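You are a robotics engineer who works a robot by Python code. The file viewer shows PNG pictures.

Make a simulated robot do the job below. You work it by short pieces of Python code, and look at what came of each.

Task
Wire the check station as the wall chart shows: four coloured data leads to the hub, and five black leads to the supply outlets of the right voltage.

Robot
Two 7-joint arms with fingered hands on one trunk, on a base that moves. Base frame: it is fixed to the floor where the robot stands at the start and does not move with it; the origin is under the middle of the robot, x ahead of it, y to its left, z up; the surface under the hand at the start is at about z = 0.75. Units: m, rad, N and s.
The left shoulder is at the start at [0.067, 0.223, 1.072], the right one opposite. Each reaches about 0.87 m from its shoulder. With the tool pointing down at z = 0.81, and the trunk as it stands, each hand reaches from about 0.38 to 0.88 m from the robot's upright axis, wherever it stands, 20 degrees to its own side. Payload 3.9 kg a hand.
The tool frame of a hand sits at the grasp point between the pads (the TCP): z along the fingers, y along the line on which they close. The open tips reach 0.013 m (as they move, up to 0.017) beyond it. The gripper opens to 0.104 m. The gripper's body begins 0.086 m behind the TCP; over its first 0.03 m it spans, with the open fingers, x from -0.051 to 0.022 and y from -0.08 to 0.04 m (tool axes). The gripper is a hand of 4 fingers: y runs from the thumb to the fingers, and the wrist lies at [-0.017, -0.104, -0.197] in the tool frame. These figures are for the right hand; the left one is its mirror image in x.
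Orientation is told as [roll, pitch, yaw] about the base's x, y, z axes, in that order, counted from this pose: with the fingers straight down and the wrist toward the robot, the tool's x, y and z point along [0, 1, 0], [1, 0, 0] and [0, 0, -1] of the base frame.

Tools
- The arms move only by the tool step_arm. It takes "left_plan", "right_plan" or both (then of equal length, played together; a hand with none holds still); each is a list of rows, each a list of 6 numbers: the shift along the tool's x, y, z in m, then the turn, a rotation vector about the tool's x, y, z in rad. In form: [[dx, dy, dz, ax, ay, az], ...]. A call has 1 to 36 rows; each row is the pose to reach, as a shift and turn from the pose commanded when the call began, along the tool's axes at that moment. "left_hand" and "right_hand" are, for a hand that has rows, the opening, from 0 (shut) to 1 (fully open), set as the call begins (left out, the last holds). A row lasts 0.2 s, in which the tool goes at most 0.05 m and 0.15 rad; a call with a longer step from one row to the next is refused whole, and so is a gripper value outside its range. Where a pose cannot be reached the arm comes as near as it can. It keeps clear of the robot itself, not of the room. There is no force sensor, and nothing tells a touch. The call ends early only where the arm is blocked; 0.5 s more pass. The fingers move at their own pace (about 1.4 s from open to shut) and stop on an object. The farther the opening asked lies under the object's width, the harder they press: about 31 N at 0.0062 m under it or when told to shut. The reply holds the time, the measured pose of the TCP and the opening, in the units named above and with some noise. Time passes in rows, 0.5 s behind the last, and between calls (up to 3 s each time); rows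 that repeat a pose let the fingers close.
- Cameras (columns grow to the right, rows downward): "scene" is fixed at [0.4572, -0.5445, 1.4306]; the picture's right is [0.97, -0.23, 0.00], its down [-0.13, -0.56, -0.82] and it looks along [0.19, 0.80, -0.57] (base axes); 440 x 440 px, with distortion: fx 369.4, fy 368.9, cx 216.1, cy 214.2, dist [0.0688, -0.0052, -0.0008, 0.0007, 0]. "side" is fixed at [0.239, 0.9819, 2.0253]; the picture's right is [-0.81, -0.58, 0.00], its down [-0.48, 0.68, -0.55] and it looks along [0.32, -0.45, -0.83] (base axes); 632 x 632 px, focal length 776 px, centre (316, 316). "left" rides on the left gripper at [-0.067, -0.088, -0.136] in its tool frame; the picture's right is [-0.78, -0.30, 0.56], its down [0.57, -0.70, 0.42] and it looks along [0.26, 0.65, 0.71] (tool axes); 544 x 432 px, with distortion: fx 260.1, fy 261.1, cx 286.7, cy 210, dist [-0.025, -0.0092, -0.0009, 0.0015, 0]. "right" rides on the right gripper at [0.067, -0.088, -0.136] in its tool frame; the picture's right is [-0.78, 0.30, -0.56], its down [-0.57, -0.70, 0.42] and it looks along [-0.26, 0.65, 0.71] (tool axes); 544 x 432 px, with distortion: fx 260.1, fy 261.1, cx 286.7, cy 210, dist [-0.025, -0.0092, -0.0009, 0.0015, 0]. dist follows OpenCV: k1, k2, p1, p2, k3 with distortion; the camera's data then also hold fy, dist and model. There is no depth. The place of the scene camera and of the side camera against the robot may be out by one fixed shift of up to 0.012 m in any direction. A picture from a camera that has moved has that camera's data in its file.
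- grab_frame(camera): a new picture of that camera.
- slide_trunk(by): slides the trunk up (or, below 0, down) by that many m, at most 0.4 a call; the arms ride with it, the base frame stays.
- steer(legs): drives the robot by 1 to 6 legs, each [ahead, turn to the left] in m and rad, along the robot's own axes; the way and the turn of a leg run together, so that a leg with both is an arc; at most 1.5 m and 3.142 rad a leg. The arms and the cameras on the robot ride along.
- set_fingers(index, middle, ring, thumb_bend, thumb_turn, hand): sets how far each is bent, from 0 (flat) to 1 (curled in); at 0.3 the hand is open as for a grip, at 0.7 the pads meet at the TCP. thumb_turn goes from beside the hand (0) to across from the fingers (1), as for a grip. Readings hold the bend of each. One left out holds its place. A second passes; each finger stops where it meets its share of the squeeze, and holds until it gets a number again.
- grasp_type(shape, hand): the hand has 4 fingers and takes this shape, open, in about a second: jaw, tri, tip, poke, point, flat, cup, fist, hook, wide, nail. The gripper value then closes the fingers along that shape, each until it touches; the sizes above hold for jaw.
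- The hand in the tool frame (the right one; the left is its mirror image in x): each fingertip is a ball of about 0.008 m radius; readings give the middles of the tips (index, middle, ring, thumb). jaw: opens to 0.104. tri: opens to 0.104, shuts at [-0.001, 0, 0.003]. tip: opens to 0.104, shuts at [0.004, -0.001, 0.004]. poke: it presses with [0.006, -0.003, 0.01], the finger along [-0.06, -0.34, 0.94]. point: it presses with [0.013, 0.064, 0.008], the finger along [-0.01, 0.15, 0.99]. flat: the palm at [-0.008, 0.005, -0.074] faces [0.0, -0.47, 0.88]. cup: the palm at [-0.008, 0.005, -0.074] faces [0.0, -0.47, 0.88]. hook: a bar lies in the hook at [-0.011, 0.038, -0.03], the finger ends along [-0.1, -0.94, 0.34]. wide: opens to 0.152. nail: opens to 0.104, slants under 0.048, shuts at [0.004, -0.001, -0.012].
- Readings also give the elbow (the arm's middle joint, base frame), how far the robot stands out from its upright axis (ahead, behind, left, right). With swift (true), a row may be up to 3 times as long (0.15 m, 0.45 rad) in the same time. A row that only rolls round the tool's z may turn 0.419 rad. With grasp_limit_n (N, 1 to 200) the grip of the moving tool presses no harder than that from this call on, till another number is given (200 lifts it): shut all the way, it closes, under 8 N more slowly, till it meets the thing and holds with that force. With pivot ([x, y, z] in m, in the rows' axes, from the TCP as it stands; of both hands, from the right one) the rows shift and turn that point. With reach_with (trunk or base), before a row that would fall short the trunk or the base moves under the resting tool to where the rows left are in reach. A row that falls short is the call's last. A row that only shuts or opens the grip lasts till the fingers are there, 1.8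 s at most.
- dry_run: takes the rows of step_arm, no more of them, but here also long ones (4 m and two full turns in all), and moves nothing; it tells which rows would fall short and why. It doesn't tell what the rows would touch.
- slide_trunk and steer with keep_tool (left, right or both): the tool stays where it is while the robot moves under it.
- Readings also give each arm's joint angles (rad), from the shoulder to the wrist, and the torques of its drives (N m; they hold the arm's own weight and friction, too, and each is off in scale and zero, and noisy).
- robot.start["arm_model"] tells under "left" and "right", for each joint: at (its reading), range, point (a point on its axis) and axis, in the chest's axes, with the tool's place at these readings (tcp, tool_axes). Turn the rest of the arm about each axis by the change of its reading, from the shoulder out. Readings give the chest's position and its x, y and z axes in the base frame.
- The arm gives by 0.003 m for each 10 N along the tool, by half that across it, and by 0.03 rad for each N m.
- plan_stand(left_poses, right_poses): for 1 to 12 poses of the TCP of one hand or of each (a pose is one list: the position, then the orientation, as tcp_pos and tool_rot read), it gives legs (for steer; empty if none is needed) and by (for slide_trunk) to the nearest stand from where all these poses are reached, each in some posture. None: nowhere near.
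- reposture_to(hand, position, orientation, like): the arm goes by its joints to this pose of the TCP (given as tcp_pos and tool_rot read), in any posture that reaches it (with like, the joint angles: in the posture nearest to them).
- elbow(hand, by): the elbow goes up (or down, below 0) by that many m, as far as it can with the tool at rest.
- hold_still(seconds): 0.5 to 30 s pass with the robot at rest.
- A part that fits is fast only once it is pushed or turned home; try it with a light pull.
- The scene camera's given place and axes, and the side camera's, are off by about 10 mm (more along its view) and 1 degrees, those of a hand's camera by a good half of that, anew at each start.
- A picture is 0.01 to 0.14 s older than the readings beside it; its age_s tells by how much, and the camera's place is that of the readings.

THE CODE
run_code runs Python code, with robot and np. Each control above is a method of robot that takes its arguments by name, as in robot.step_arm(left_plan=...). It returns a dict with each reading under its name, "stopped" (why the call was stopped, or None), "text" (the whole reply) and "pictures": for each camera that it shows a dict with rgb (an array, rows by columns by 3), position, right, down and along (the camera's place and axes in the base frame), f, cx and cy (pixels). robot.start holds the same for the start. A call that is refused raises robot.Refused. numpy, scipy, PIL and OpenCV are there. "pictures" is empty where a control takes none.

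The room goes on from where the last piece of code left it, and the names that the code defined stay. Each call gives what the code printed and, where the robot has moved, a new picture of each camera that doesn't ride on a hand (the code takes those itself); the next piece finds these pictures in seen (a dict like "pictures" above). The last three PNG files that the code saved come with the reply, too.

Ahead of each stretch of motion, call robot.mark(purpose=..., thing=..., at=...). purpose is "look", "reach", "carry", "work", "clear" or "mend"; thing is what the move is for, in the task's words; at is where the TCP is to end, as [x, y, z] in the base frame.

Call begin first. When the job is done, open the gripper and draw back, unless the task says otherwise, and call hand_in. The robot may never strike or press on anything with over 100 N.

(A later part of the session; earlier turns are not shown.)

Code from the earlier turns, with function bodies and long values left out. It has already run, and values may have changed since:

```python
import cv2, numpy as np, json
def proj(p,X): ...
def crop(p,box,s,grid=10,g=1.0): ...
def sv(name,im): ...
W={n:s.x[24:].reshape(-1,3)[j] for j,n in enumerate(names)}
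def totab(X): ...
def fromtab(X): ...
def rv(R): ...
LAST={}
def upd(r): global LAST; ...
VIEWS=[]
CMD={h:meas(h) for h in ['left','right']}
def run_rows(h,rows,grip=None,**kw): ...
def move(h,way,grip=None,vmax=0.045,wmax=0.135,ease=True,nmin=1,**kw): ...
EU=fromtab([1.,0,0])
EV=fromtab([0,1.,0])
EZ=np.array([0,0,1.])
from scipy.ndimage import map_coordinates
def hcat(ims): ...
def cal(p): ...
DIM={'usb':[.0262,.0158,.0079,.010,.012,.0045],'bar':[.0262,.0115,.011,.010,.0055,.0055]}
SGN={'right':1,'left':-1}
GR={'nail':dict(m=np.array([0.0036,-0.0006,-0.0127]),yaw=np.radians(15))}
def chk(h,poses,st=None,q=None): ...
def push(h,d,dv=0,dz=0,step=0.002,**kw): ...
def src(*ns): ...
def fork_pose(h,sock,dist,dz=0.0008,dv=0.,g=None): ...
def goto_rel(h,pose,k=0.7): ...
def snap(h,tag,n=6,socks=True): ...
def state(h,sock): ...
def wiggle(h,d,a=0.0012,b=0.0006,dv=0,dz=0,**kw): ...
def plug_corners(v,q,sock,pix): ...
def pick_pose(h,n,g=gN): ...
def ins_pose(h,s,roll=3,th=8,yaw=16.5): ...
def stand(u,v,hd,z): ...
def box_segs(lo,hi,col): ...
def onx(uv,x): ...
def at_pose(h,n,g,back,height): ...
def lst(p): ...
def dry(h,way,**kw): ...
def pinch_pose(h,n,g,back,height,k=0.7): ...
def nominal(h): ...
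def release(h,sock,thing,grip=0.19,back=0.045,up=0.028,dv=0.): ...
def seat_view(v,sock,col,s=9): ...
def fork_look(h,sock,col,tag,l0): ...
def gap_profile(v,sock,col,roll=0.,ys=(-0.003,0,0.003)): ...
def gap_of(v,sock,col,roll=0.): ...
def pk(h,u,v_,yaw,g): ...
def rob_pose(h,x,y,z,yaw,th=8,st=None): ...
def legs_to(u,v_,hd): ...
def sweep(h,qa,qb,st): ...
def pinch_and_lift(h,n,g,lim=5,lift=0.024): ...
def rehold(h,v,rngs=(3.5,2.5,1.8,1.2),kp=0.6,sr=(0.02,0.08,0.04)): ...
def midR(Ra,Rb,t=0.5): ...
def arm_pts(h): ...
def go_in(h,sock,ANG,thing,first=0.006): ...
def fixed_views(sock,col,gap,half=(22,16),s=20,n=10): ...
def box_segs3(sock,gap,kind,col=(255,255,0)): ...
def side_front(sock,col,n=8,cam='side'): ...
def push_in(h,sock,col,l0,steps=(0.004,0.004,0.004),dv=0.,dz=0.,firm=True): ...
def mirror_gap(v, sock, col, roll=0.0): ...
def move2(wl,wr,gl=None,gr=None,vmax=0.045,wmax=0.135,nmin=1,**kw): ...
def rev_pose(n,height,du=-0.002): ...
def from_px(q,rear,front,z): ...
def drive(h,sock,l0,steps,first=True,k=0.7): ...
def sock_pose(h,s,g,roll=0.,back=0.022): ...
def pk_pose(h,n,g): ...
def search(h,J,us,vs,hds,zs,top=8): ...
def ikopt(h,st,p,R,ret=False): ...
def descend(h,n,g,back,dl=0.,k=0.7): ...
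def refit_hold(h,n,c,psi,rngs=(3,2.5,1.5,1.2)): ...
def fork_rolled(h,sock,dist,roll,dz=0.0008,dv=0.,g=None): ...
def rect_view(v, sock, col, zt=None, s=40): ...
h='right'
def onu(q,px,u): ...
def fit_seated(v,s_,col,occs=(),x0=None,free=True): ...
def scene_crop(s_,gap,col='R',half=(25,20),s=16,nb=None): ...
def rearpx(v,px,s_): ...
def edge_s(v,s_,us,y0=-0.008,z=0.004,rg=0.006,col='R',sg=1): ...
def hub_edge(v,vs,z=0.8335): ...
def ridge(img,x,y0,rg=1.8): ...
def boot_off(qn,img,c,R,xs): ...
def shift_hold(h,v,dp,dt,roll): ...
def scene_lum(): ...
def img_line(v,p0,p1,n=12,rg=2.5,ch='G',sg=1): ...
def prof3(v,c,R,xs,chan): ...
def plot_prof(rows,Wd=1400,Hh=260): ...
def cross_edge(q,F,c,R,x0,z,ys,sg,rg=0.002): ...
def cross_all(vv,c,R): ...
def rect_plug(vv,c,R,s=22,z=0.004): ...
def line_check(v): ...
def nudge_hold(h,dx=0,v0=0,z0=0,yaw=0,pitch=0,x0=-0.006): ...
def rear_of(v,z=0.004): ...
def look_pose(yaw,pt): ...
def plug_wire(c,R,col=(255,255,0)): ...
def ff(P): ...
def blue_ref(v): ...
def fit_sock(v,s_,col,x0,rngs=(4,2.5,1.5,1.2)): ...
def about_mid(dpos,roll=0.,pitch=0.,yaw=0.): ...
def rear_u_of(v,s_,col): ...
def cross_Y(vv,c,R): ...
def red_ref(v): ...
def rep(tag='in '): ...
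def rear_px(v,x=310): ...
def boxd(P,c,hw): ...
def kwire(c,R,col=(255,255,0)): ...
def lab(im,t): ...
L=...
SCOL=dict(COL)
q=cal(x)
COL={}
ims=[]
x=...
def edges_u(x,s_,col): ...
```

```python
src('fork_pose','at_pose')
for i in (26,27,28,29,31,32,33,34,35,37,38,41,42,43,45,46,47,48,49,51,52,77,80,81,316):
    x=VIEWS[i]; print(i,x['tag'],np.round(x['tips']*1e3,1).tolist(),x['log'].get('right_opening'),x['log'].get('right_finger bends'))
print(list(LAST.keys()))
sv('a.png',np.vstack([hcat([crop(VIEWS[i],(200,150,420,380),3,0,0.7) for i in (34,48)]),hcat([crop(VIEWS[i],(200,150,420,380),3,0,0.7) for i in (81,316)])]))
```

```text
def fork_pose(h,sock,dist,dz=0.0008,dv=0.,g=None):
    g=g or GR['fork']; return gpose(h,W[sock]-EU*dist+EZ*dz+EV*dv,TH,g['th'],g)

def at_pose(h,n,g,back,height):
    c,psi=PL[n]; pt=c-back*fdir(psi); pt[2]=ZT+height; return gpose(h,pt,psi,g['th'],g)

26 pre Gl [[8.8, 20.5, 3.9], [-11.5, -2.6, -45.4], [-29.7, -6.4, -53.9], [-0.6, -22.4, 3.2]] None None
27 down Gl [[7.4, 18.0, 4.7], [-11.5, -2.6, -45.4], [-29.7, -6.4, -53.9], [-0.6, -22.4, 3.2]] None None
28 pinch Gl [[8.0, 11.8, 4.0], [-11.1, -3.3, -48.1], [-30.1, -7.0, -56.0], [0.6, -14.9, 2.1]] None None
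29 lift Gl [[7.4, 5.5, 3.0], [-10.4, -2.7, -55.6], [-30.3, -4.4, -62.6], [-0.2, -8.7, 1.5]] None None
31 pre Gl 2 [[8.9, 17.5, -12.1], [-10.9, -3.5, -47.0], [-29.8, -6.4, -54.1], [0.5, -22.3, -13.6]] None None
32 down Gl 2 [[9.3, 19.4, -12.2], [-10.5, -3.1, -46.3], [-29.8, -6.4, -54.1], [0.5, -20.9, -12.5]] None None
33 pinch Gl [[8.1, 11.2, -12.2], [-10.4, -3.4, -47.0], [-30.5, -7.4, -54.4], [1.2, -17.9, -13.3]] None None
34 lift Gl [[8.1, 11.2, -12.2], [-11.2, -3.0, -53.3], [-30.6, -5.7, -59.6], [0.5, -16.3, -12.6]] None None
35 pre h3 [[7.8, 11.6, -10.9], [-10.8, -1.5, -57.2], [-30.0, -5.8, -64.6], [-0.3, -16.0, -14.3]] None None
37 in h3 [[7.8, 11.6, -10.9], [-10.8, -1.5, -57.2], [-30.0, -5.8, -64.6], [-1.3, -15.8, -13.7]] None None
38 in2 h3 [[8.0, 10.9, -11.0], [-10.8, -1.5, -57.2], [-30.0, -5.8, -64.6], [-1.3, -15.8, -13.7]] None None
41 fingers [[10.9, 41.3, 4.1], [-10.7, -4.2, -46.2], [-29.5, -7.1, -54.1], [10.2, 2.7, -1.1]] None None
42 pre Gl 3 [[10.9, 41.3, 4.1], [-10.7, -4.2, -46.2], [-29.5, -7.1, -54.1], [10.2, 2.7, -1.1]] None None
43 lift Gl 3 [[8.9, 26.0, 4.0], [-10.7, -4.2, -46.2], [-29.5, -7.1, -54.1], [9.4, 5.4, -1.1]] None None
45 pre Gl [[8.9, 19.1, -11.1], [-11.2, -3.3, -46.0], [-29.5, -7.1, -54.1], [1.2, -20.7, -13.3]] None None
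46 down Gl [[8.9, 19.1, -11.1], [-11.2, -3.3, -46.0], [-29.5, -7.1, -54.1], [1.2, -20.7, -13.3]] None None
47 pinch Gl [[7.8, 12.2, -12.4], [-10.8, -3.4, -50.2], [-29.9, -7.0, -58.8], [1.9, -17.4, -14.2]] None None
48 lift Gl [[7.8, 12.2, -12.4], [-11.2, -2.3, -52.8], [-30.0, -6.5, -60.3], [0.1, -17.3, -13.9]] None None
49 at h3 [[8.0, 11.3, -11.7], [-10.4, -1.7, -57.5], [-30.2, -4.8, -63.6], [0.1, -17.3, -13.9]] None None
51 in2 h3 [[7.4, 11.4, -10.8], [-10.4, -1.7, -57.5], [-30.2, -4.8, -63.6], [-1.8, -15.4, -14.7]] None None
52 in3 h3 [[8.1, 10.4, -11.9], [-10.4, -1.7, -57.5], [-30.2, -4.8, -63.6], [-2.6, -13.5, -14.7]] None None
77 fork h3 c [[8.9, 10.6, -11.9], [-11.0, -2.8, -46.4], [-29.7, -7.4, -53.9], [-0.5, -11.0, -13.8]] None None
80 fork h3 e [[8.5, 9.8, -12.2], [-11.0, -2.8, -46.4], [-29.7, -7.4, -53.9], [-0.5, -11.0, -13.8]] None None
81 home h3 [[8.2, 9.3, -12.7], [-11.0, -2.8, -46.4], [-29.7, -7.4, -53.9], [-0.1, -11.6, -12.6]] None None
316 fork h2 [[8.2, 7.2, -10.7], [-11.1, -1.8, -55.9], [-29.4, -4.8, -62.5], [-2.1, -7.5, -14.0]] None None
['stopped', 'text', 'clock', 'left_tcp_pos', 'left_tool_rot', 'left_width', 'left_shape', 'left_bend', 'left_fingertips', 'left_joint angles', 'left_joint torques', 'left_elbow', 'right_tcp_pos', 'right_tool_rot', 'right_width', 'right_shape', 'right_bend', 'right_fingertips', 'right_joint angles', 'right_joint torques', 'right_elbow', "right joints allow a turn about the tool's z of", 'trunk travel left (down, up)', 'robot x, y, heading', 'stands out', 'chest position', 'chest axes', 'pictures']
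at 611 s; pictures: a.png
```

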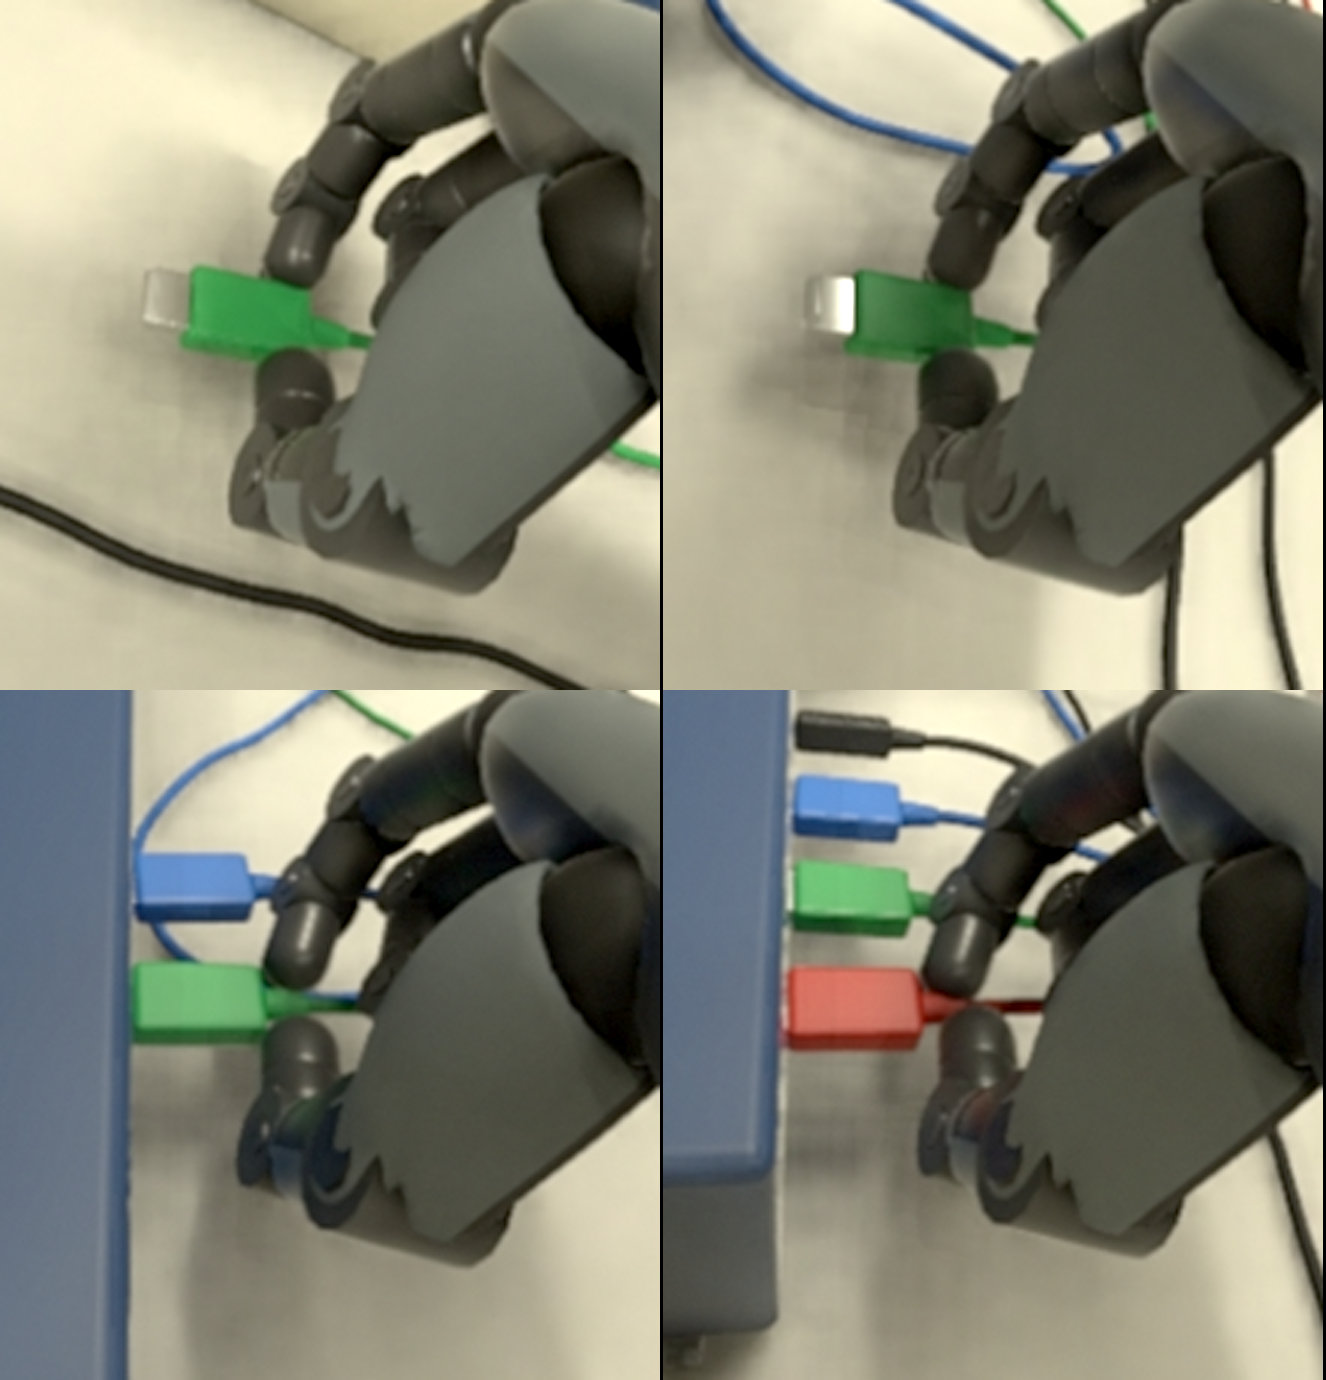

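```python
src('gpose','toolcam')
sv('a.png',hcat([crop(VIEWS[i],(200,150,400,360),4,10,0.7) for i in (27,29)]))
for i in (27,28,29,81): print(VIEWS[i]['log']['right_bend'],VIEWS[i]['log']['right_width'],VIEWS[i]['log']['right_shape'])
```

```text
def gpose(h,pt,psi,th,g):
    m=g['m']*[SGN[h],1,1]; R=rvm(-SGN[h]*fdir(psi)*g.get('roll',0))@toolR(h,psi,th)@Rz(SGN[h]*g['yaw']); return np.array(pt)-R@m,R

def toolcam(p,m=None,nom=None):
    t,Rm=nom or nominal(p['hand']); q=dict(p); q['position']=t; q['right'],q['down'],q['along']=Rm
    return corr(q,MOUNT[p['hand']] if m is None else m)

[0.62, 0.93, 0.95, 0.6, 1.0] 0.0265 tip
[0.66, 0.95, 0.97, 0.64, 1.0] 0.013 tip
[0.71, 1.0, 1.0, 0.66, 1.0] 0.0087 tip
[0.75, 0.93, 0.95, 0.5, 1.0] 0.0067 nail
at 611 s; pictures: a.png
```

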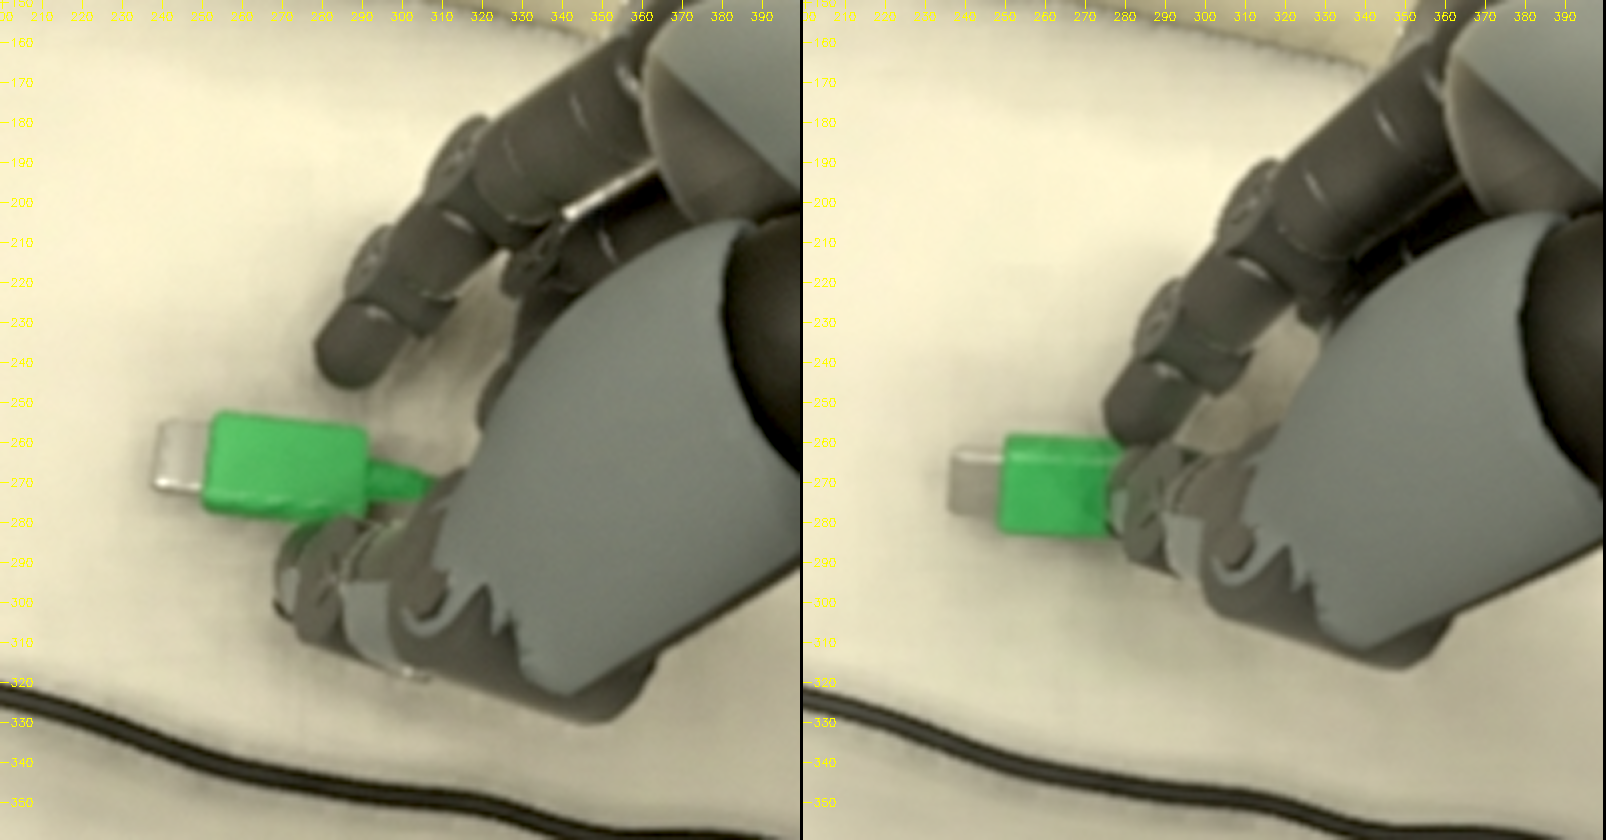

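```python
GR['forkt']=dict(m=np.array([0.004,-0.0013,0.003]),yaw=0.42,roll=0.07,th=np.radians(25),shape='tip')
gt=GR['forkt']; s3='h3'
pf,Rf=fork_pose(h,s3,0.041,0.,0.,gt)
p0,Ra=CMD[h]
print(np.round(totab(p0),4),np.round(totab(pf),4),'turn',np.round(np.degrees(np.linalg.norm(rv(Ra.T@Rf))),1))
apex=(fromtab(np.array([0.862,0.19,0.85])),midR(Ra,Rf,0.8))
above=(pf+EZ*0.022-EU*0.008,Rf)
print(chk(h,[apex,above,(pf,Rf),fork_pose(h,s3,0.028,0.,0.,gt)]))
r=dry(h,[apex,above,(pf,Rf)],vmax=0.03)
pts=dict(index=(8,10,4),thumb=(0,-12,2),idip=(8,19,-14),tdip=(0,-22,-20),mid=(-11,-3,-46),midknuckle=(-11,25,-28),ringknuckle=(-32,22,-34),cam=(67,-88,-136),wrist=(-17,-104,-197),body=(22,-80,-86),body2=(22,40,-86))
ph,Rh=fork_pose(h,s3,0.033,0.,0.,gt)
for k_,x in pts.items(): print(k_,np.round(totab(ph+Rh@(np.array(x)/1e3)-W[s3])*1e3,1))
for x in ((12,59,3),(0,-60,1)): print('open tip at apex',np.round(totab(apex[0]+apex[1]@(np.array(x)/1e3)),3))
```

```text
[0.845  0.1172 0.8119] [0.8945 0.236  0.7909] turn 20.2
[0.33, 0.42, 0.45, 0.45]
dry: every row is in reach | right fingertips at the last pose, as now bent (base frame): [[0.818, 0.416, 0.803], [0.788, 0.437, 0.827], [0.769, 0.443, 0.827], [0.814, 0.449, 0.803]]
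index [-33.4 -12.   -0.5]
thumb [-32.8  11.5   0.4]
idip [-44.4 -19.2  14.8]
tdip [-38.4  22.1  21.4]
mid [-65.5  10.4  38.3]
midknuckle [-68.2 -16.6  19. ]
ringknuckle [-87.   -5.5  16. ]
cam [ -7.6  64.9 161.1]
wrist [-96.9 115.4 183.2]
body [-26.6  71.4  96.4]
body2 [-71.  -39.3  83.4]
open tip at apex [0.852 0.131 0.849]
open tip at apex [0.884 0.246 0.852]
at 611 s; pictures: scene, side
```

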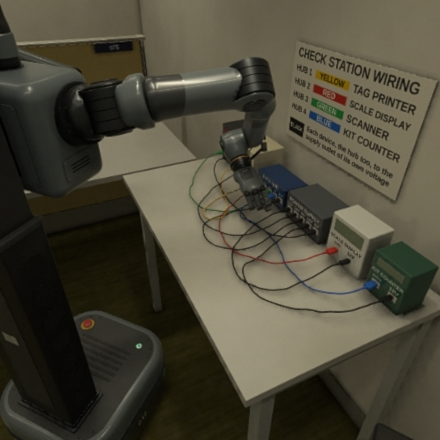

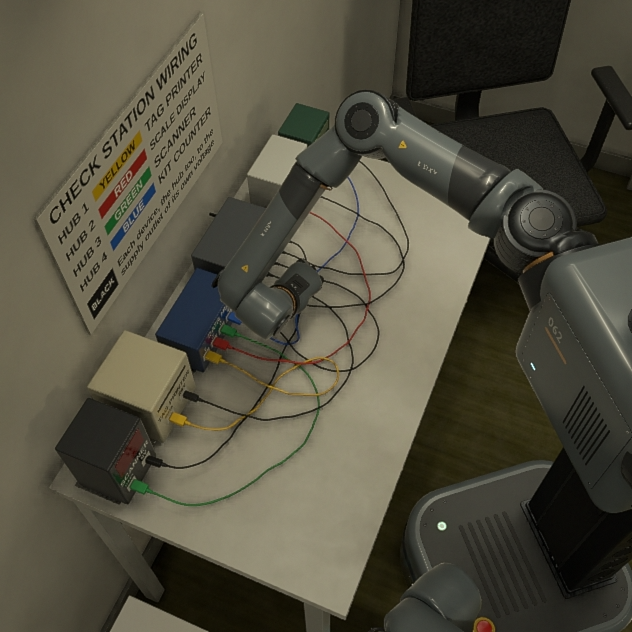

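```python
thing="green data lead at hub 3, eased out a little"
robot.mark(purpose='mend',thing=thing,at=lst(ph))
apex=(pf+EZ*0.036-EU*0.010,Rf)
r=move(h,[(fromtab(np.array([0.858,0.165,0.826])),midR(Ra,Rf,0.5)),apex],vmax=0.035)
r=robot.grasp_type(shape='tip',hand=h); print(r['text'][:200]); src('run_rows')
```

```text
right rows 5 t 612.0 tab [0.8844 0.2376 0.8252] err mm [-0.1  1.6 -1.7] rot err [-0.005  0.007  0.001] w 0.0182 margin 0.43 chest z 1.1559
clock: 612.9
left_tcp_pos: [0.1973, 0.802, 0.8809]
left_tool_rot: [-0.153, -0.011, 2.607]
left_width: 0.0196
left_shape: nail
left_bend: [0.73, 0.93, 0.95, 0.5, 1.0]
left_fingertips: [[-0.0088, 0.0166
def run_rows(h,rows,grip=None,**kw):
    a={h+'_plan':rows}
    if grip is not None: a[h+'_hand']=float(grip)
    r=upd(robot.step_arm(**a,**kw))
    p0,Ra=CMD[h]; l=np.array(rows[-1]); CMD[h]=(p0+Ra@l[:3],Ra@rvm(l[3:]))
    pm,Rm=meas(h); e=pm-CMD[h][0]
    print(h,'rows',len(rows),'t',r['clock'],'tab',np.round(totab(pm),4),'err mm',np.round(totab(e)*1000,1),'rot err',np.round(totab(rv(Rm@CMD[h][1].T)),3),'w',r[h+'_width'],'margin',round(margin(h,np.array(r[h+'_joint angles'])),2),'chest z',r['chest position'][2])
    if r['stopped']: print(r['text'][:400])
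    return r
at 613 s; pictures: scene, side
```

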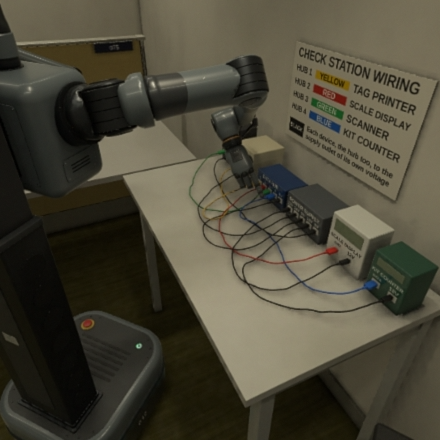

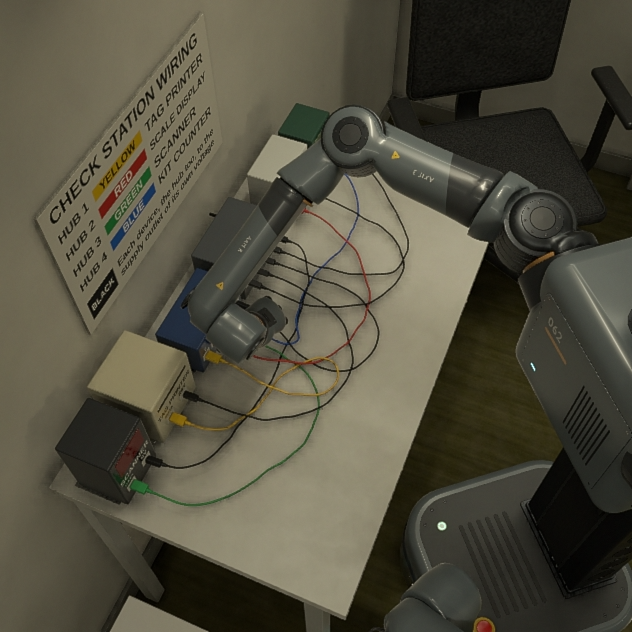

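```python
r=upd(r)
va=snap(h,'above h3',24,socks=False); print(np.round(va['tips']*1e3,1).tolist())
for s_ in ('h1','h2','h3','h4'): print(s_,*edges_u(va,s_,SCOL[s_]))
q=cal(va); print([np.round(proj(q,W[s_])[0]) for s_ in ('h1','h2','h3','h4','hP')])
sv('a.png',crop(va,(150,170,360,420),4,10,0.7))
sv('b.png',hcat([lab(rect_view(va,s_,SCOL[s_],s=18),s_) for s_ in ('h1','h2','h3','h4')]))
for s_ in ('h2','h3','h4'):
    c_,R_,im=fit_sock(va,s_,SCOL[s_],[0.009,0,0,0,0,0])
```

```text
loc above h3 0 socks; off command mm [-1.   0.9 -2.1] mrad [-3.  6. -0.] px 
[[11.6, 57.1, 3.1], [-11.5, -4.0, -46.2], [-30.3, -7.1, -54.6], [-0.4, -59.7, 0.3]]
h1 [ 1.15 -0.8  25.55] 6.7 201
h2 [ 1.   -0.95 27.65] 6.7 204
h3 [ 2.   -1.2  28.25] 6.7 212
h4 [ 1.6  -1.1  27.85] 6.7 224
[array([203., 372.]), array([207., 322.]), array([211., 279.]), array([214., 242.]), array([217., 210.])]
above h3 tip [ 9.1 -0.5  0.2] rpy [-4.5 -0.3 -0.5] [(94, 0.12)] rear [-27.6  -0.2   0.1]
above h3 tip [ 8.4 -0.9  0.3] rpy [-0.4 -1.6 -1.7] [(82, 0.1)] rear [-28.3   0.1  -0.7]
above h3 tip [ 8.7 -0.7  0.1] rpy [ 0.9 -2.2 -2.6] [(75, 0.08)] rear [-28.    1.   -1.3]
at 613 s; pictures: a.png, b.png
```

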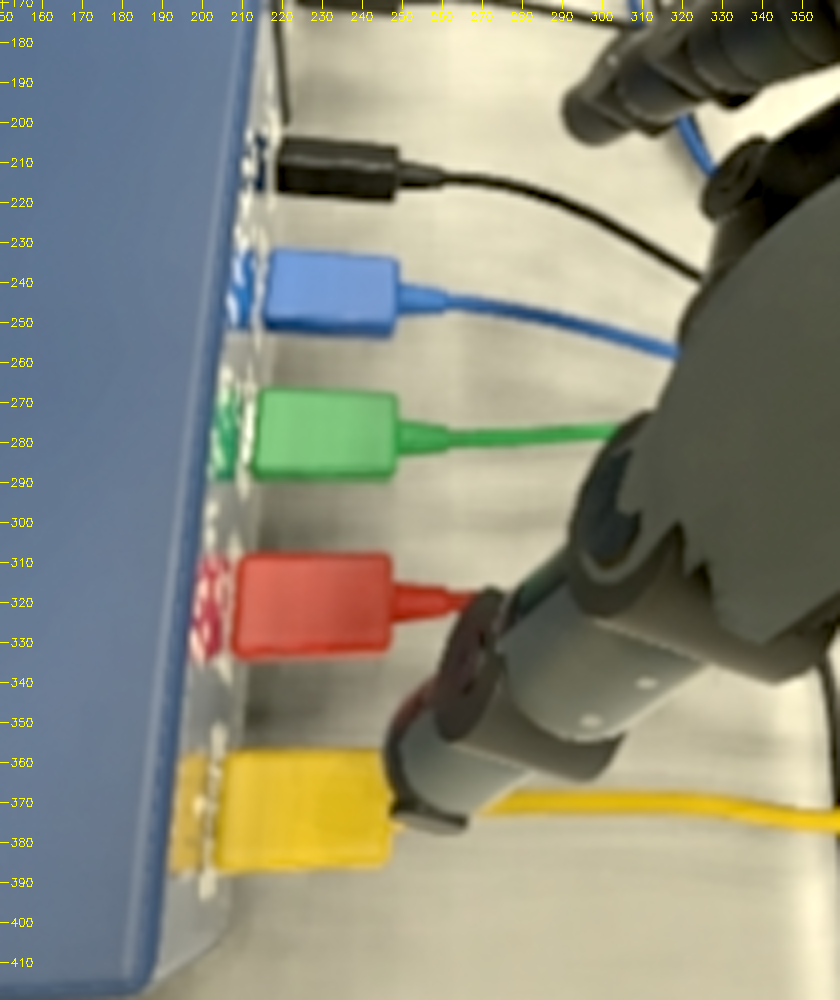

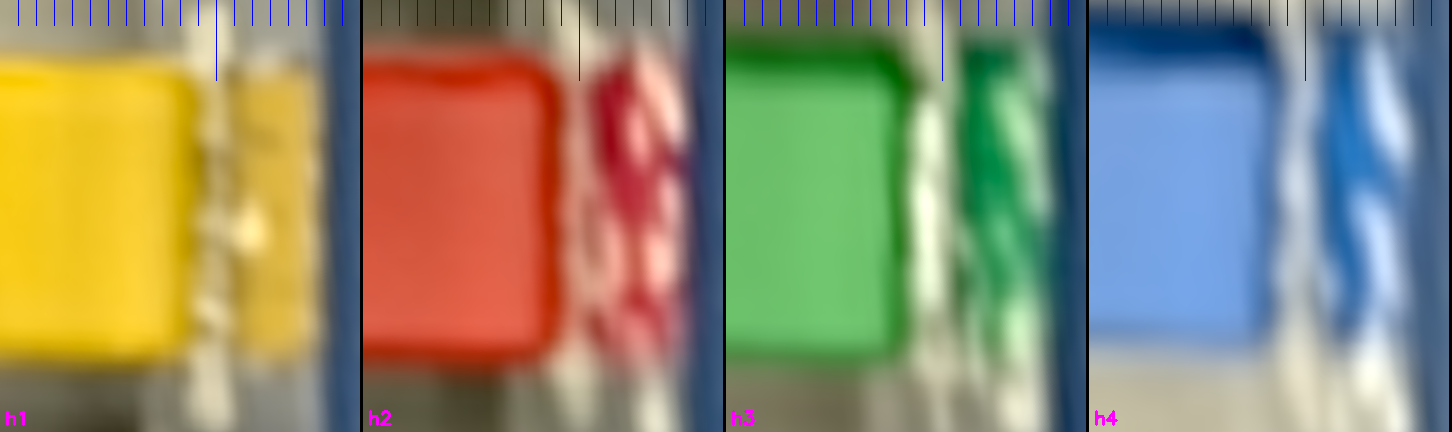

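```python
pf,Rf=goto_rel(h,fork_pose(h,s3,0.040,-0.0002,0.,gt),0.6)
p0,Ra=CMD[h]
def rows_to(P):
    return [list(Ra.T@(p-p0))+list(rv(Ra.T@Rf)*min(1,(i+1)/5)) for i,p in enumerate(P)]
d=p0-pf
fz=[0.96,0.9,0.83,0.75,0.66,0.55,0.38,0.18,0.05,0.0]; fu=[0.9,0.78,0.65,0.5,0.36,0.22,0.1,0.03,0,0]
P=[pf+EZ*(d@EZ)*a+(d-EZ*(d@EZ))*b for a,b in zip(fz,fu)]
r=run_rows(h,rows_to(P),grip=0.125,grasp_limit_n=20)
l0=LAST
v,im=fork_look(h,s3,'G','fork h3 z',l0); print(np.round(v['tips']*1e3,1).tolist())
sv('a.png',crop(v,(170,170,380,380),4,10,0.7))
```

```text
right rows 10 t 615.6 tab [0.8952 0.2371 0.7914] err mm [-0.9  1.6 -0.6] rot err [-0.005  0.002 -0.002] w 0.0109 margin 0.49 chest z 1.156
   loc fork h3 z 0 socks; off command mm [-1.   1.4 -1.3] mrad [-5.  1. -1.] px 
   F [0. 0. 0.] [[-41.3, -8.4, 0.0], [-39.7, 11.9, 0.5]]
[[6.9, 7.6, 3.1], [-10.5, -4.7, -46.9], [-29.7, -7.7, -56.1], [0.7, -11.8, 2.0]]
at 616 s; pictures: scene, side, a.png
```

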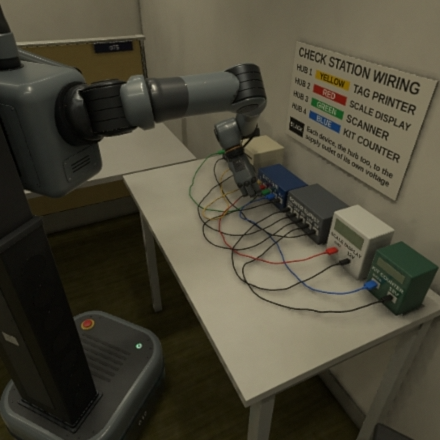

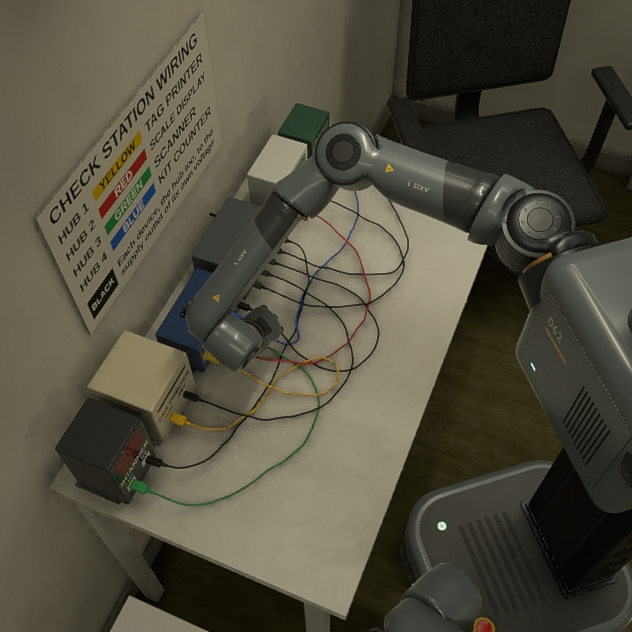

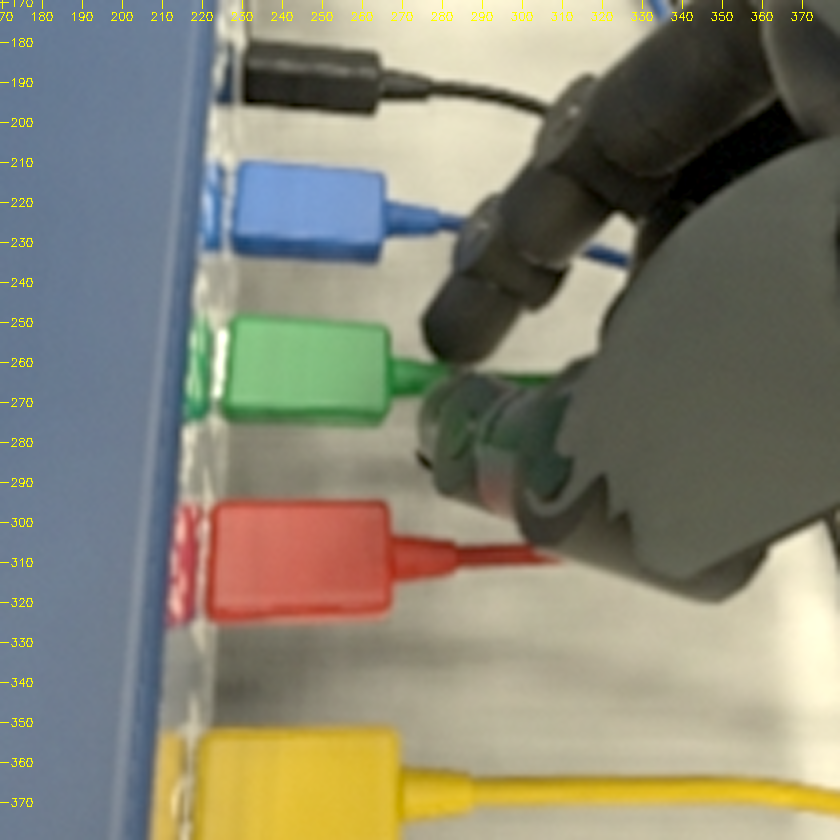

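```python
robot.mark(purpose='work',thing="green data lead home in hub 3",at=lst(CMD[h][0]+EU*0.008))
p0,Ra=CMD[h]
r=move(h,[(p0+EU*0.003-EV*0.0014,Ra),(p0+EU*0.011-EV*0.0014,Ra)],vmax=0.0028,ease=False)
v1,im=fork_look(h,s3,'G','fork h3 y',l0); print(np.round(v1['tips'][[0,3]]*1e3,1).tolist())
for s_ in ('h2','h3','h4'): print(s_,*edges_u(v1,s_,SCOL[s_]))
sv('a.png',crop(v1,(170,170,380,380),4,10,0.7))
```

```text
right rows 5 t 617.1 tab [0.9049 0.2365 0.7899] err mm [-2.2  2.4 -2.1] rot err [-0.004  0.003  0.   ] w 0.0146 margin 0.5 chest z 1.1562
   loc fork h3 y 0 socks; off command mm [-3.2  1.8 -1.4] mrad [-4.  4.  1.] px 
   F [-4.2 -0.1  0.1] [[-33.9, -15.9, -2.2], [-31.3, 13.0, -0.8]]
[[7.3, 14.3, 4.8], [-0.9, -13.5, 2.8]]
h2 [ 1.25 -0.25 26.  ] 1.4 170
h3 [ 1.75 -1.7  28.  ] 1.4 179
h4 [ 1.45 -1.9  28.1 ] 1.4 193
at 617 s; pictures: scene, side, a.png
```

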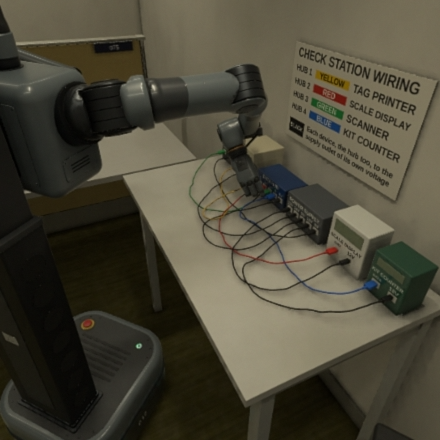

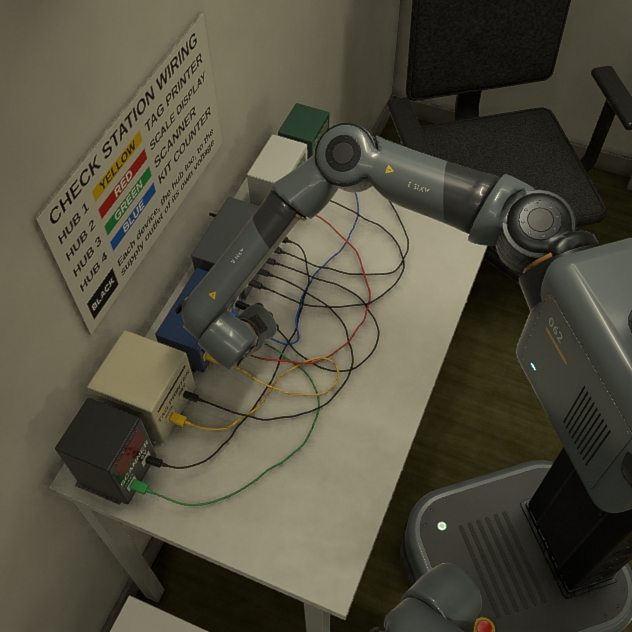

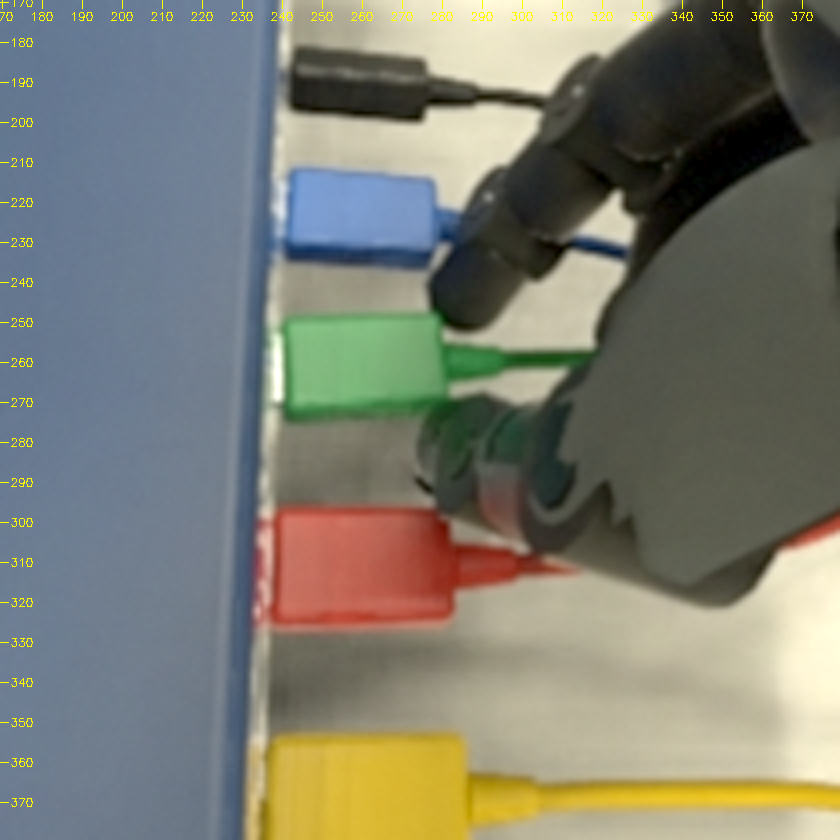

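```python
p0,Ra=CMD[h]
r=move(h,[(p0-EU*0.0065+EZ*0.0008+EV*0.0003,Ra)],vmax=0.004,ease=False)
r=run_rows(h,[[0.]*6]*2,grip=0.04,grasp_limit_n=20)
v2,im=fork_look(h,s3,'G','fork h3 x',l0); print(np.round(v2['tips'][[0,3]]*1e3,1).tolist())
for s_ in ('h2','h3','h4'): print(s_,*edges_u(v2,s_,SCOL[s_]))
sv('a.png',crop(v2,(170,170,380,380),4,10,0.7))
```

```text
right rows 2 t 618.0 tab [0.8993 0.2354 0.7923] err mm [-1.3  1.  -0.5] rot err [-0.005  0.002  0.   ] w 0.0125 margin 0.49 chest z 1.1568
right rows 2 t 619.3 tab [0.8996 0.2352 0.7921] err mm [-1.   0.9 -0.7] rot err [-0.005  0.002 -0.002] w 0.0076 margin 0.49 chest z 1.1568
   loc fork h3 x 0 socks; off command mm [-0.5  0.9 -0.9] mrad [-4.  2. -1.] px 
   F [ 1.1 -0.   0.5] [[-36.8, -10.9, 1.5], [-37.3, 7.5, 0.4]]
[[7.0, 8.5, 2.6], [-0.9, -8.1, 2.2]]
h2 [ 0.65 -1.   27.1 ] 2.7 171
h3 [ 1.5 -1.1 27.8] 2.7 180
h4 [ 0.95 -0.9  27.5 ] 2.7 194
at 619 s; pictures: scene, side, a.png
```

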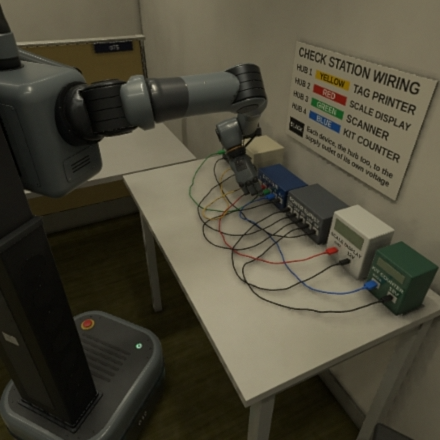

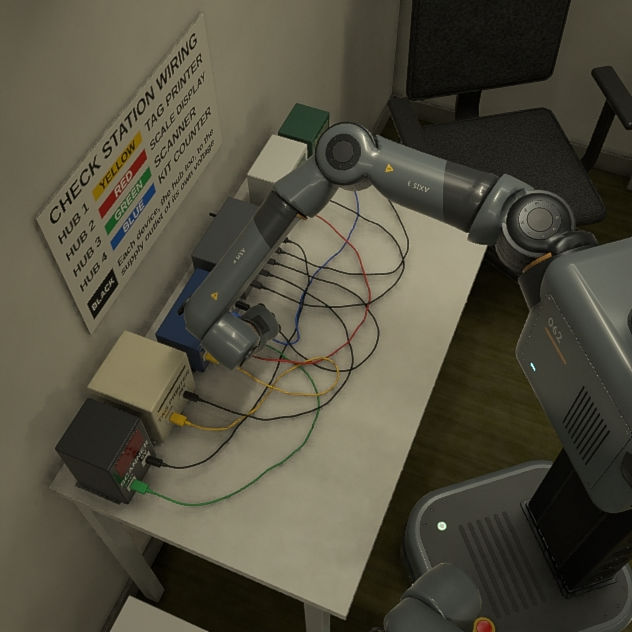

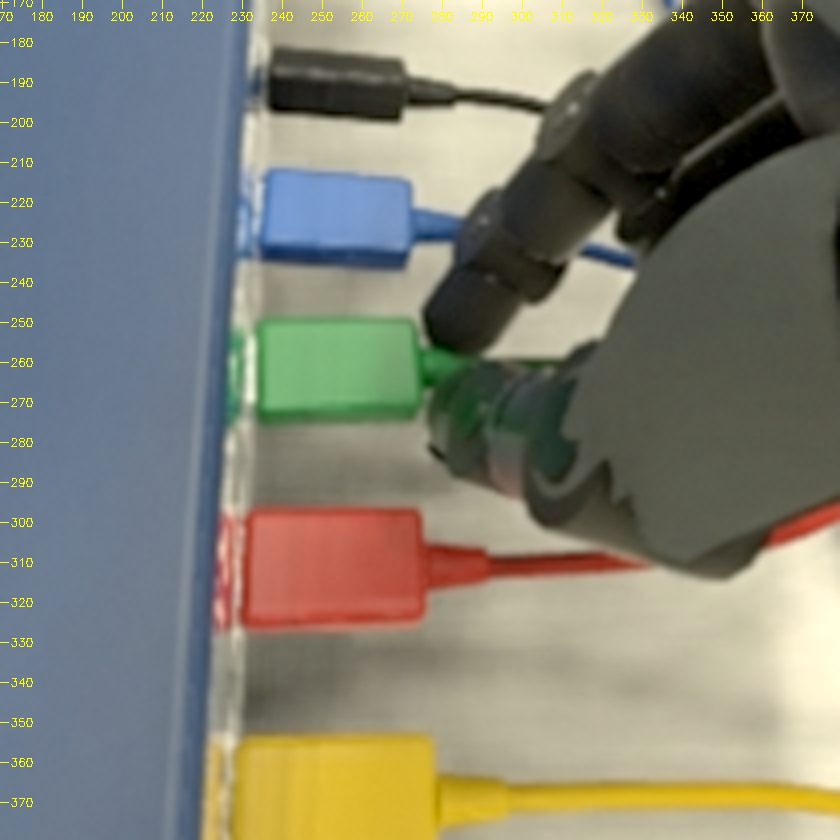

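```python
p0,Ra=CMD[h]
r=move(h,[(p0+EU*0.002+EV*0.001-EZ*0.0005,Ra),(p0+EU*0.0075+EV*0.001-EZ*0.0005,Ra)],vmax=0.0026,ease=False)
v3,im=fork_look(h,s3,'G','fork h3 w',l0); print(np.round(v3['tips'][[0,3]]*1e3,1).tolist())
for s_ in ('h2','h3','h4'): print(s_,*edges_u(v3,s_,SCOL[s_]))
sv('a.png',crop(v3,(170,170,380,380),4,10,0.7))
```

```text
right rows 3 t 620.4 tab [0.9032 0.2361 0.7932] err mm [-4.8  0.8  0.9] rot err [-0.005  0.007  0.   ] w 0.0056 margin 0.49 chest z 1.1567
   loc fork h3 w 0 socks; off command mm [-5.3  0.6  0.1] mrad [-5.  6. -0.] px 
   F [-8.3 -0.6  0.4] [[-34.1, -10.2, 2.1], [-36.6, 6.9, 1.0]]
[[7.0, 8.5, 2.6], [-2.0, -6.2, 1.4]]
h2 [ 0.7 -0.6 27.1] 1.6 171
h3 [ 1.4  -1.   28.85] 1.6 181
h4 [ 0.95 -2.85 27.55] 1.6 194
at 620 s; pictures: scene, side, a.png
```

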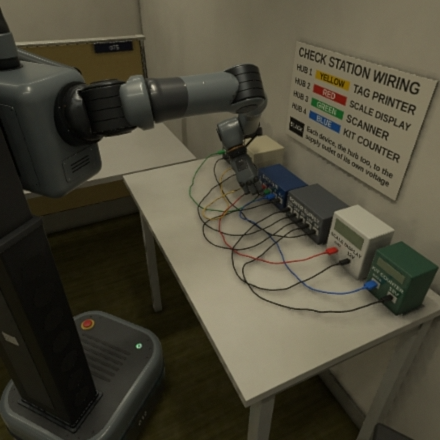

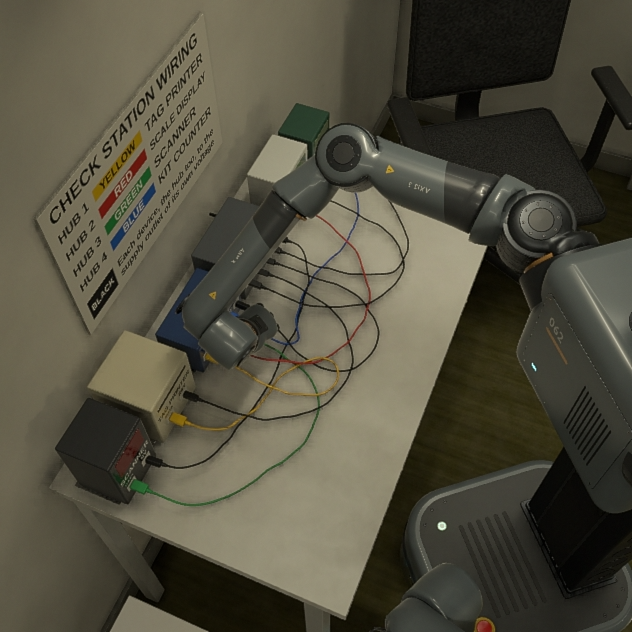

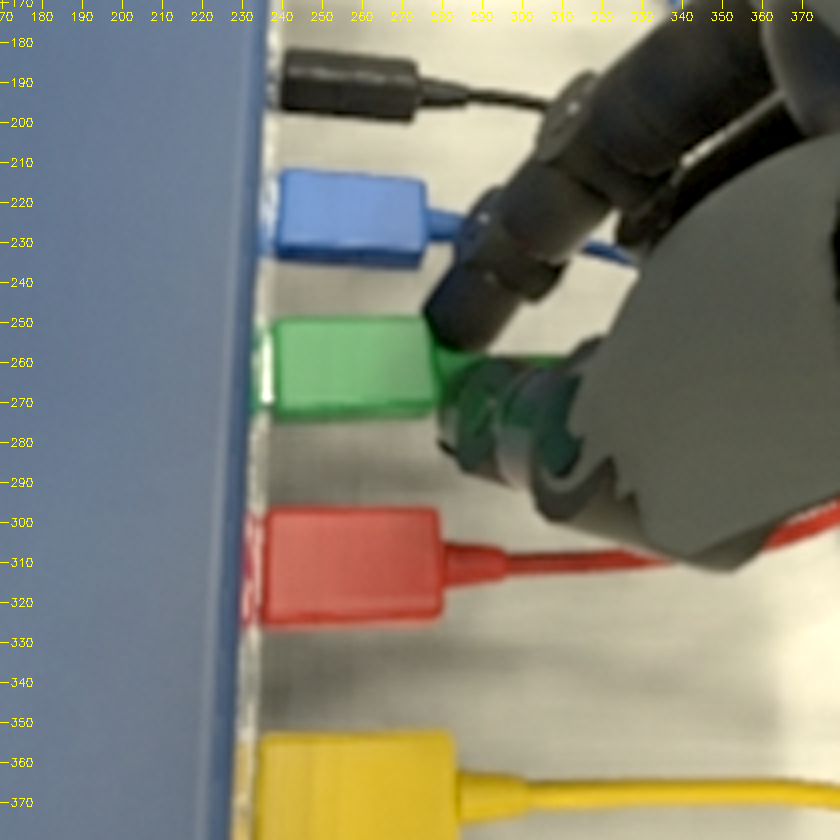

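```python
r=push(h,0.004,dv=0.0009,dz=-0.001,step=0.0022)
v4,im=fork_look(h,s3,'G','fork h3 v',l0); print(np.round(v4['tips'][[0,3]]*1e3,1).tolist())
for s_ in ('h2','h3','h4'): print(s_,*edges_u(v4,s_,SCOL[s_]))
sv('a.png',hcat([crop(v3,(215,200,325,335),6,10,0.7),crop(v4,(215,200,325,335),6,10,0.7)]))
```

```text
right rows 2 t 621.3 tab [0.9036 0.2376 0.7894] err mm [-8.5  1.3 -1.9] rot err [-0.007  0.01  -0.003] w 0.0049 margin 0.49 chest z 1.1569
   loc fork h3 v 0 socks; off command mm [-9.1  1.7 -0.8] mrad [-6.  9. -4.] px 
   F [-14.6  -1.2   2. ] [[-32.2, -10.1, -0.4], [-36.3, 8.9, -0.9]]
[[8.9, 9.7, 3.9], [-2.0, -6.2, 1.4]]
h2 [ 1.2  -4.35 27.5 ] 1.3 170
h3 [ 1.85 -1.2  27.9 ] 1.3 179
h4 [ 1.55 -1.05 27.75] 1.3 194
at 621 s; pictures: scene, side, a.png
```

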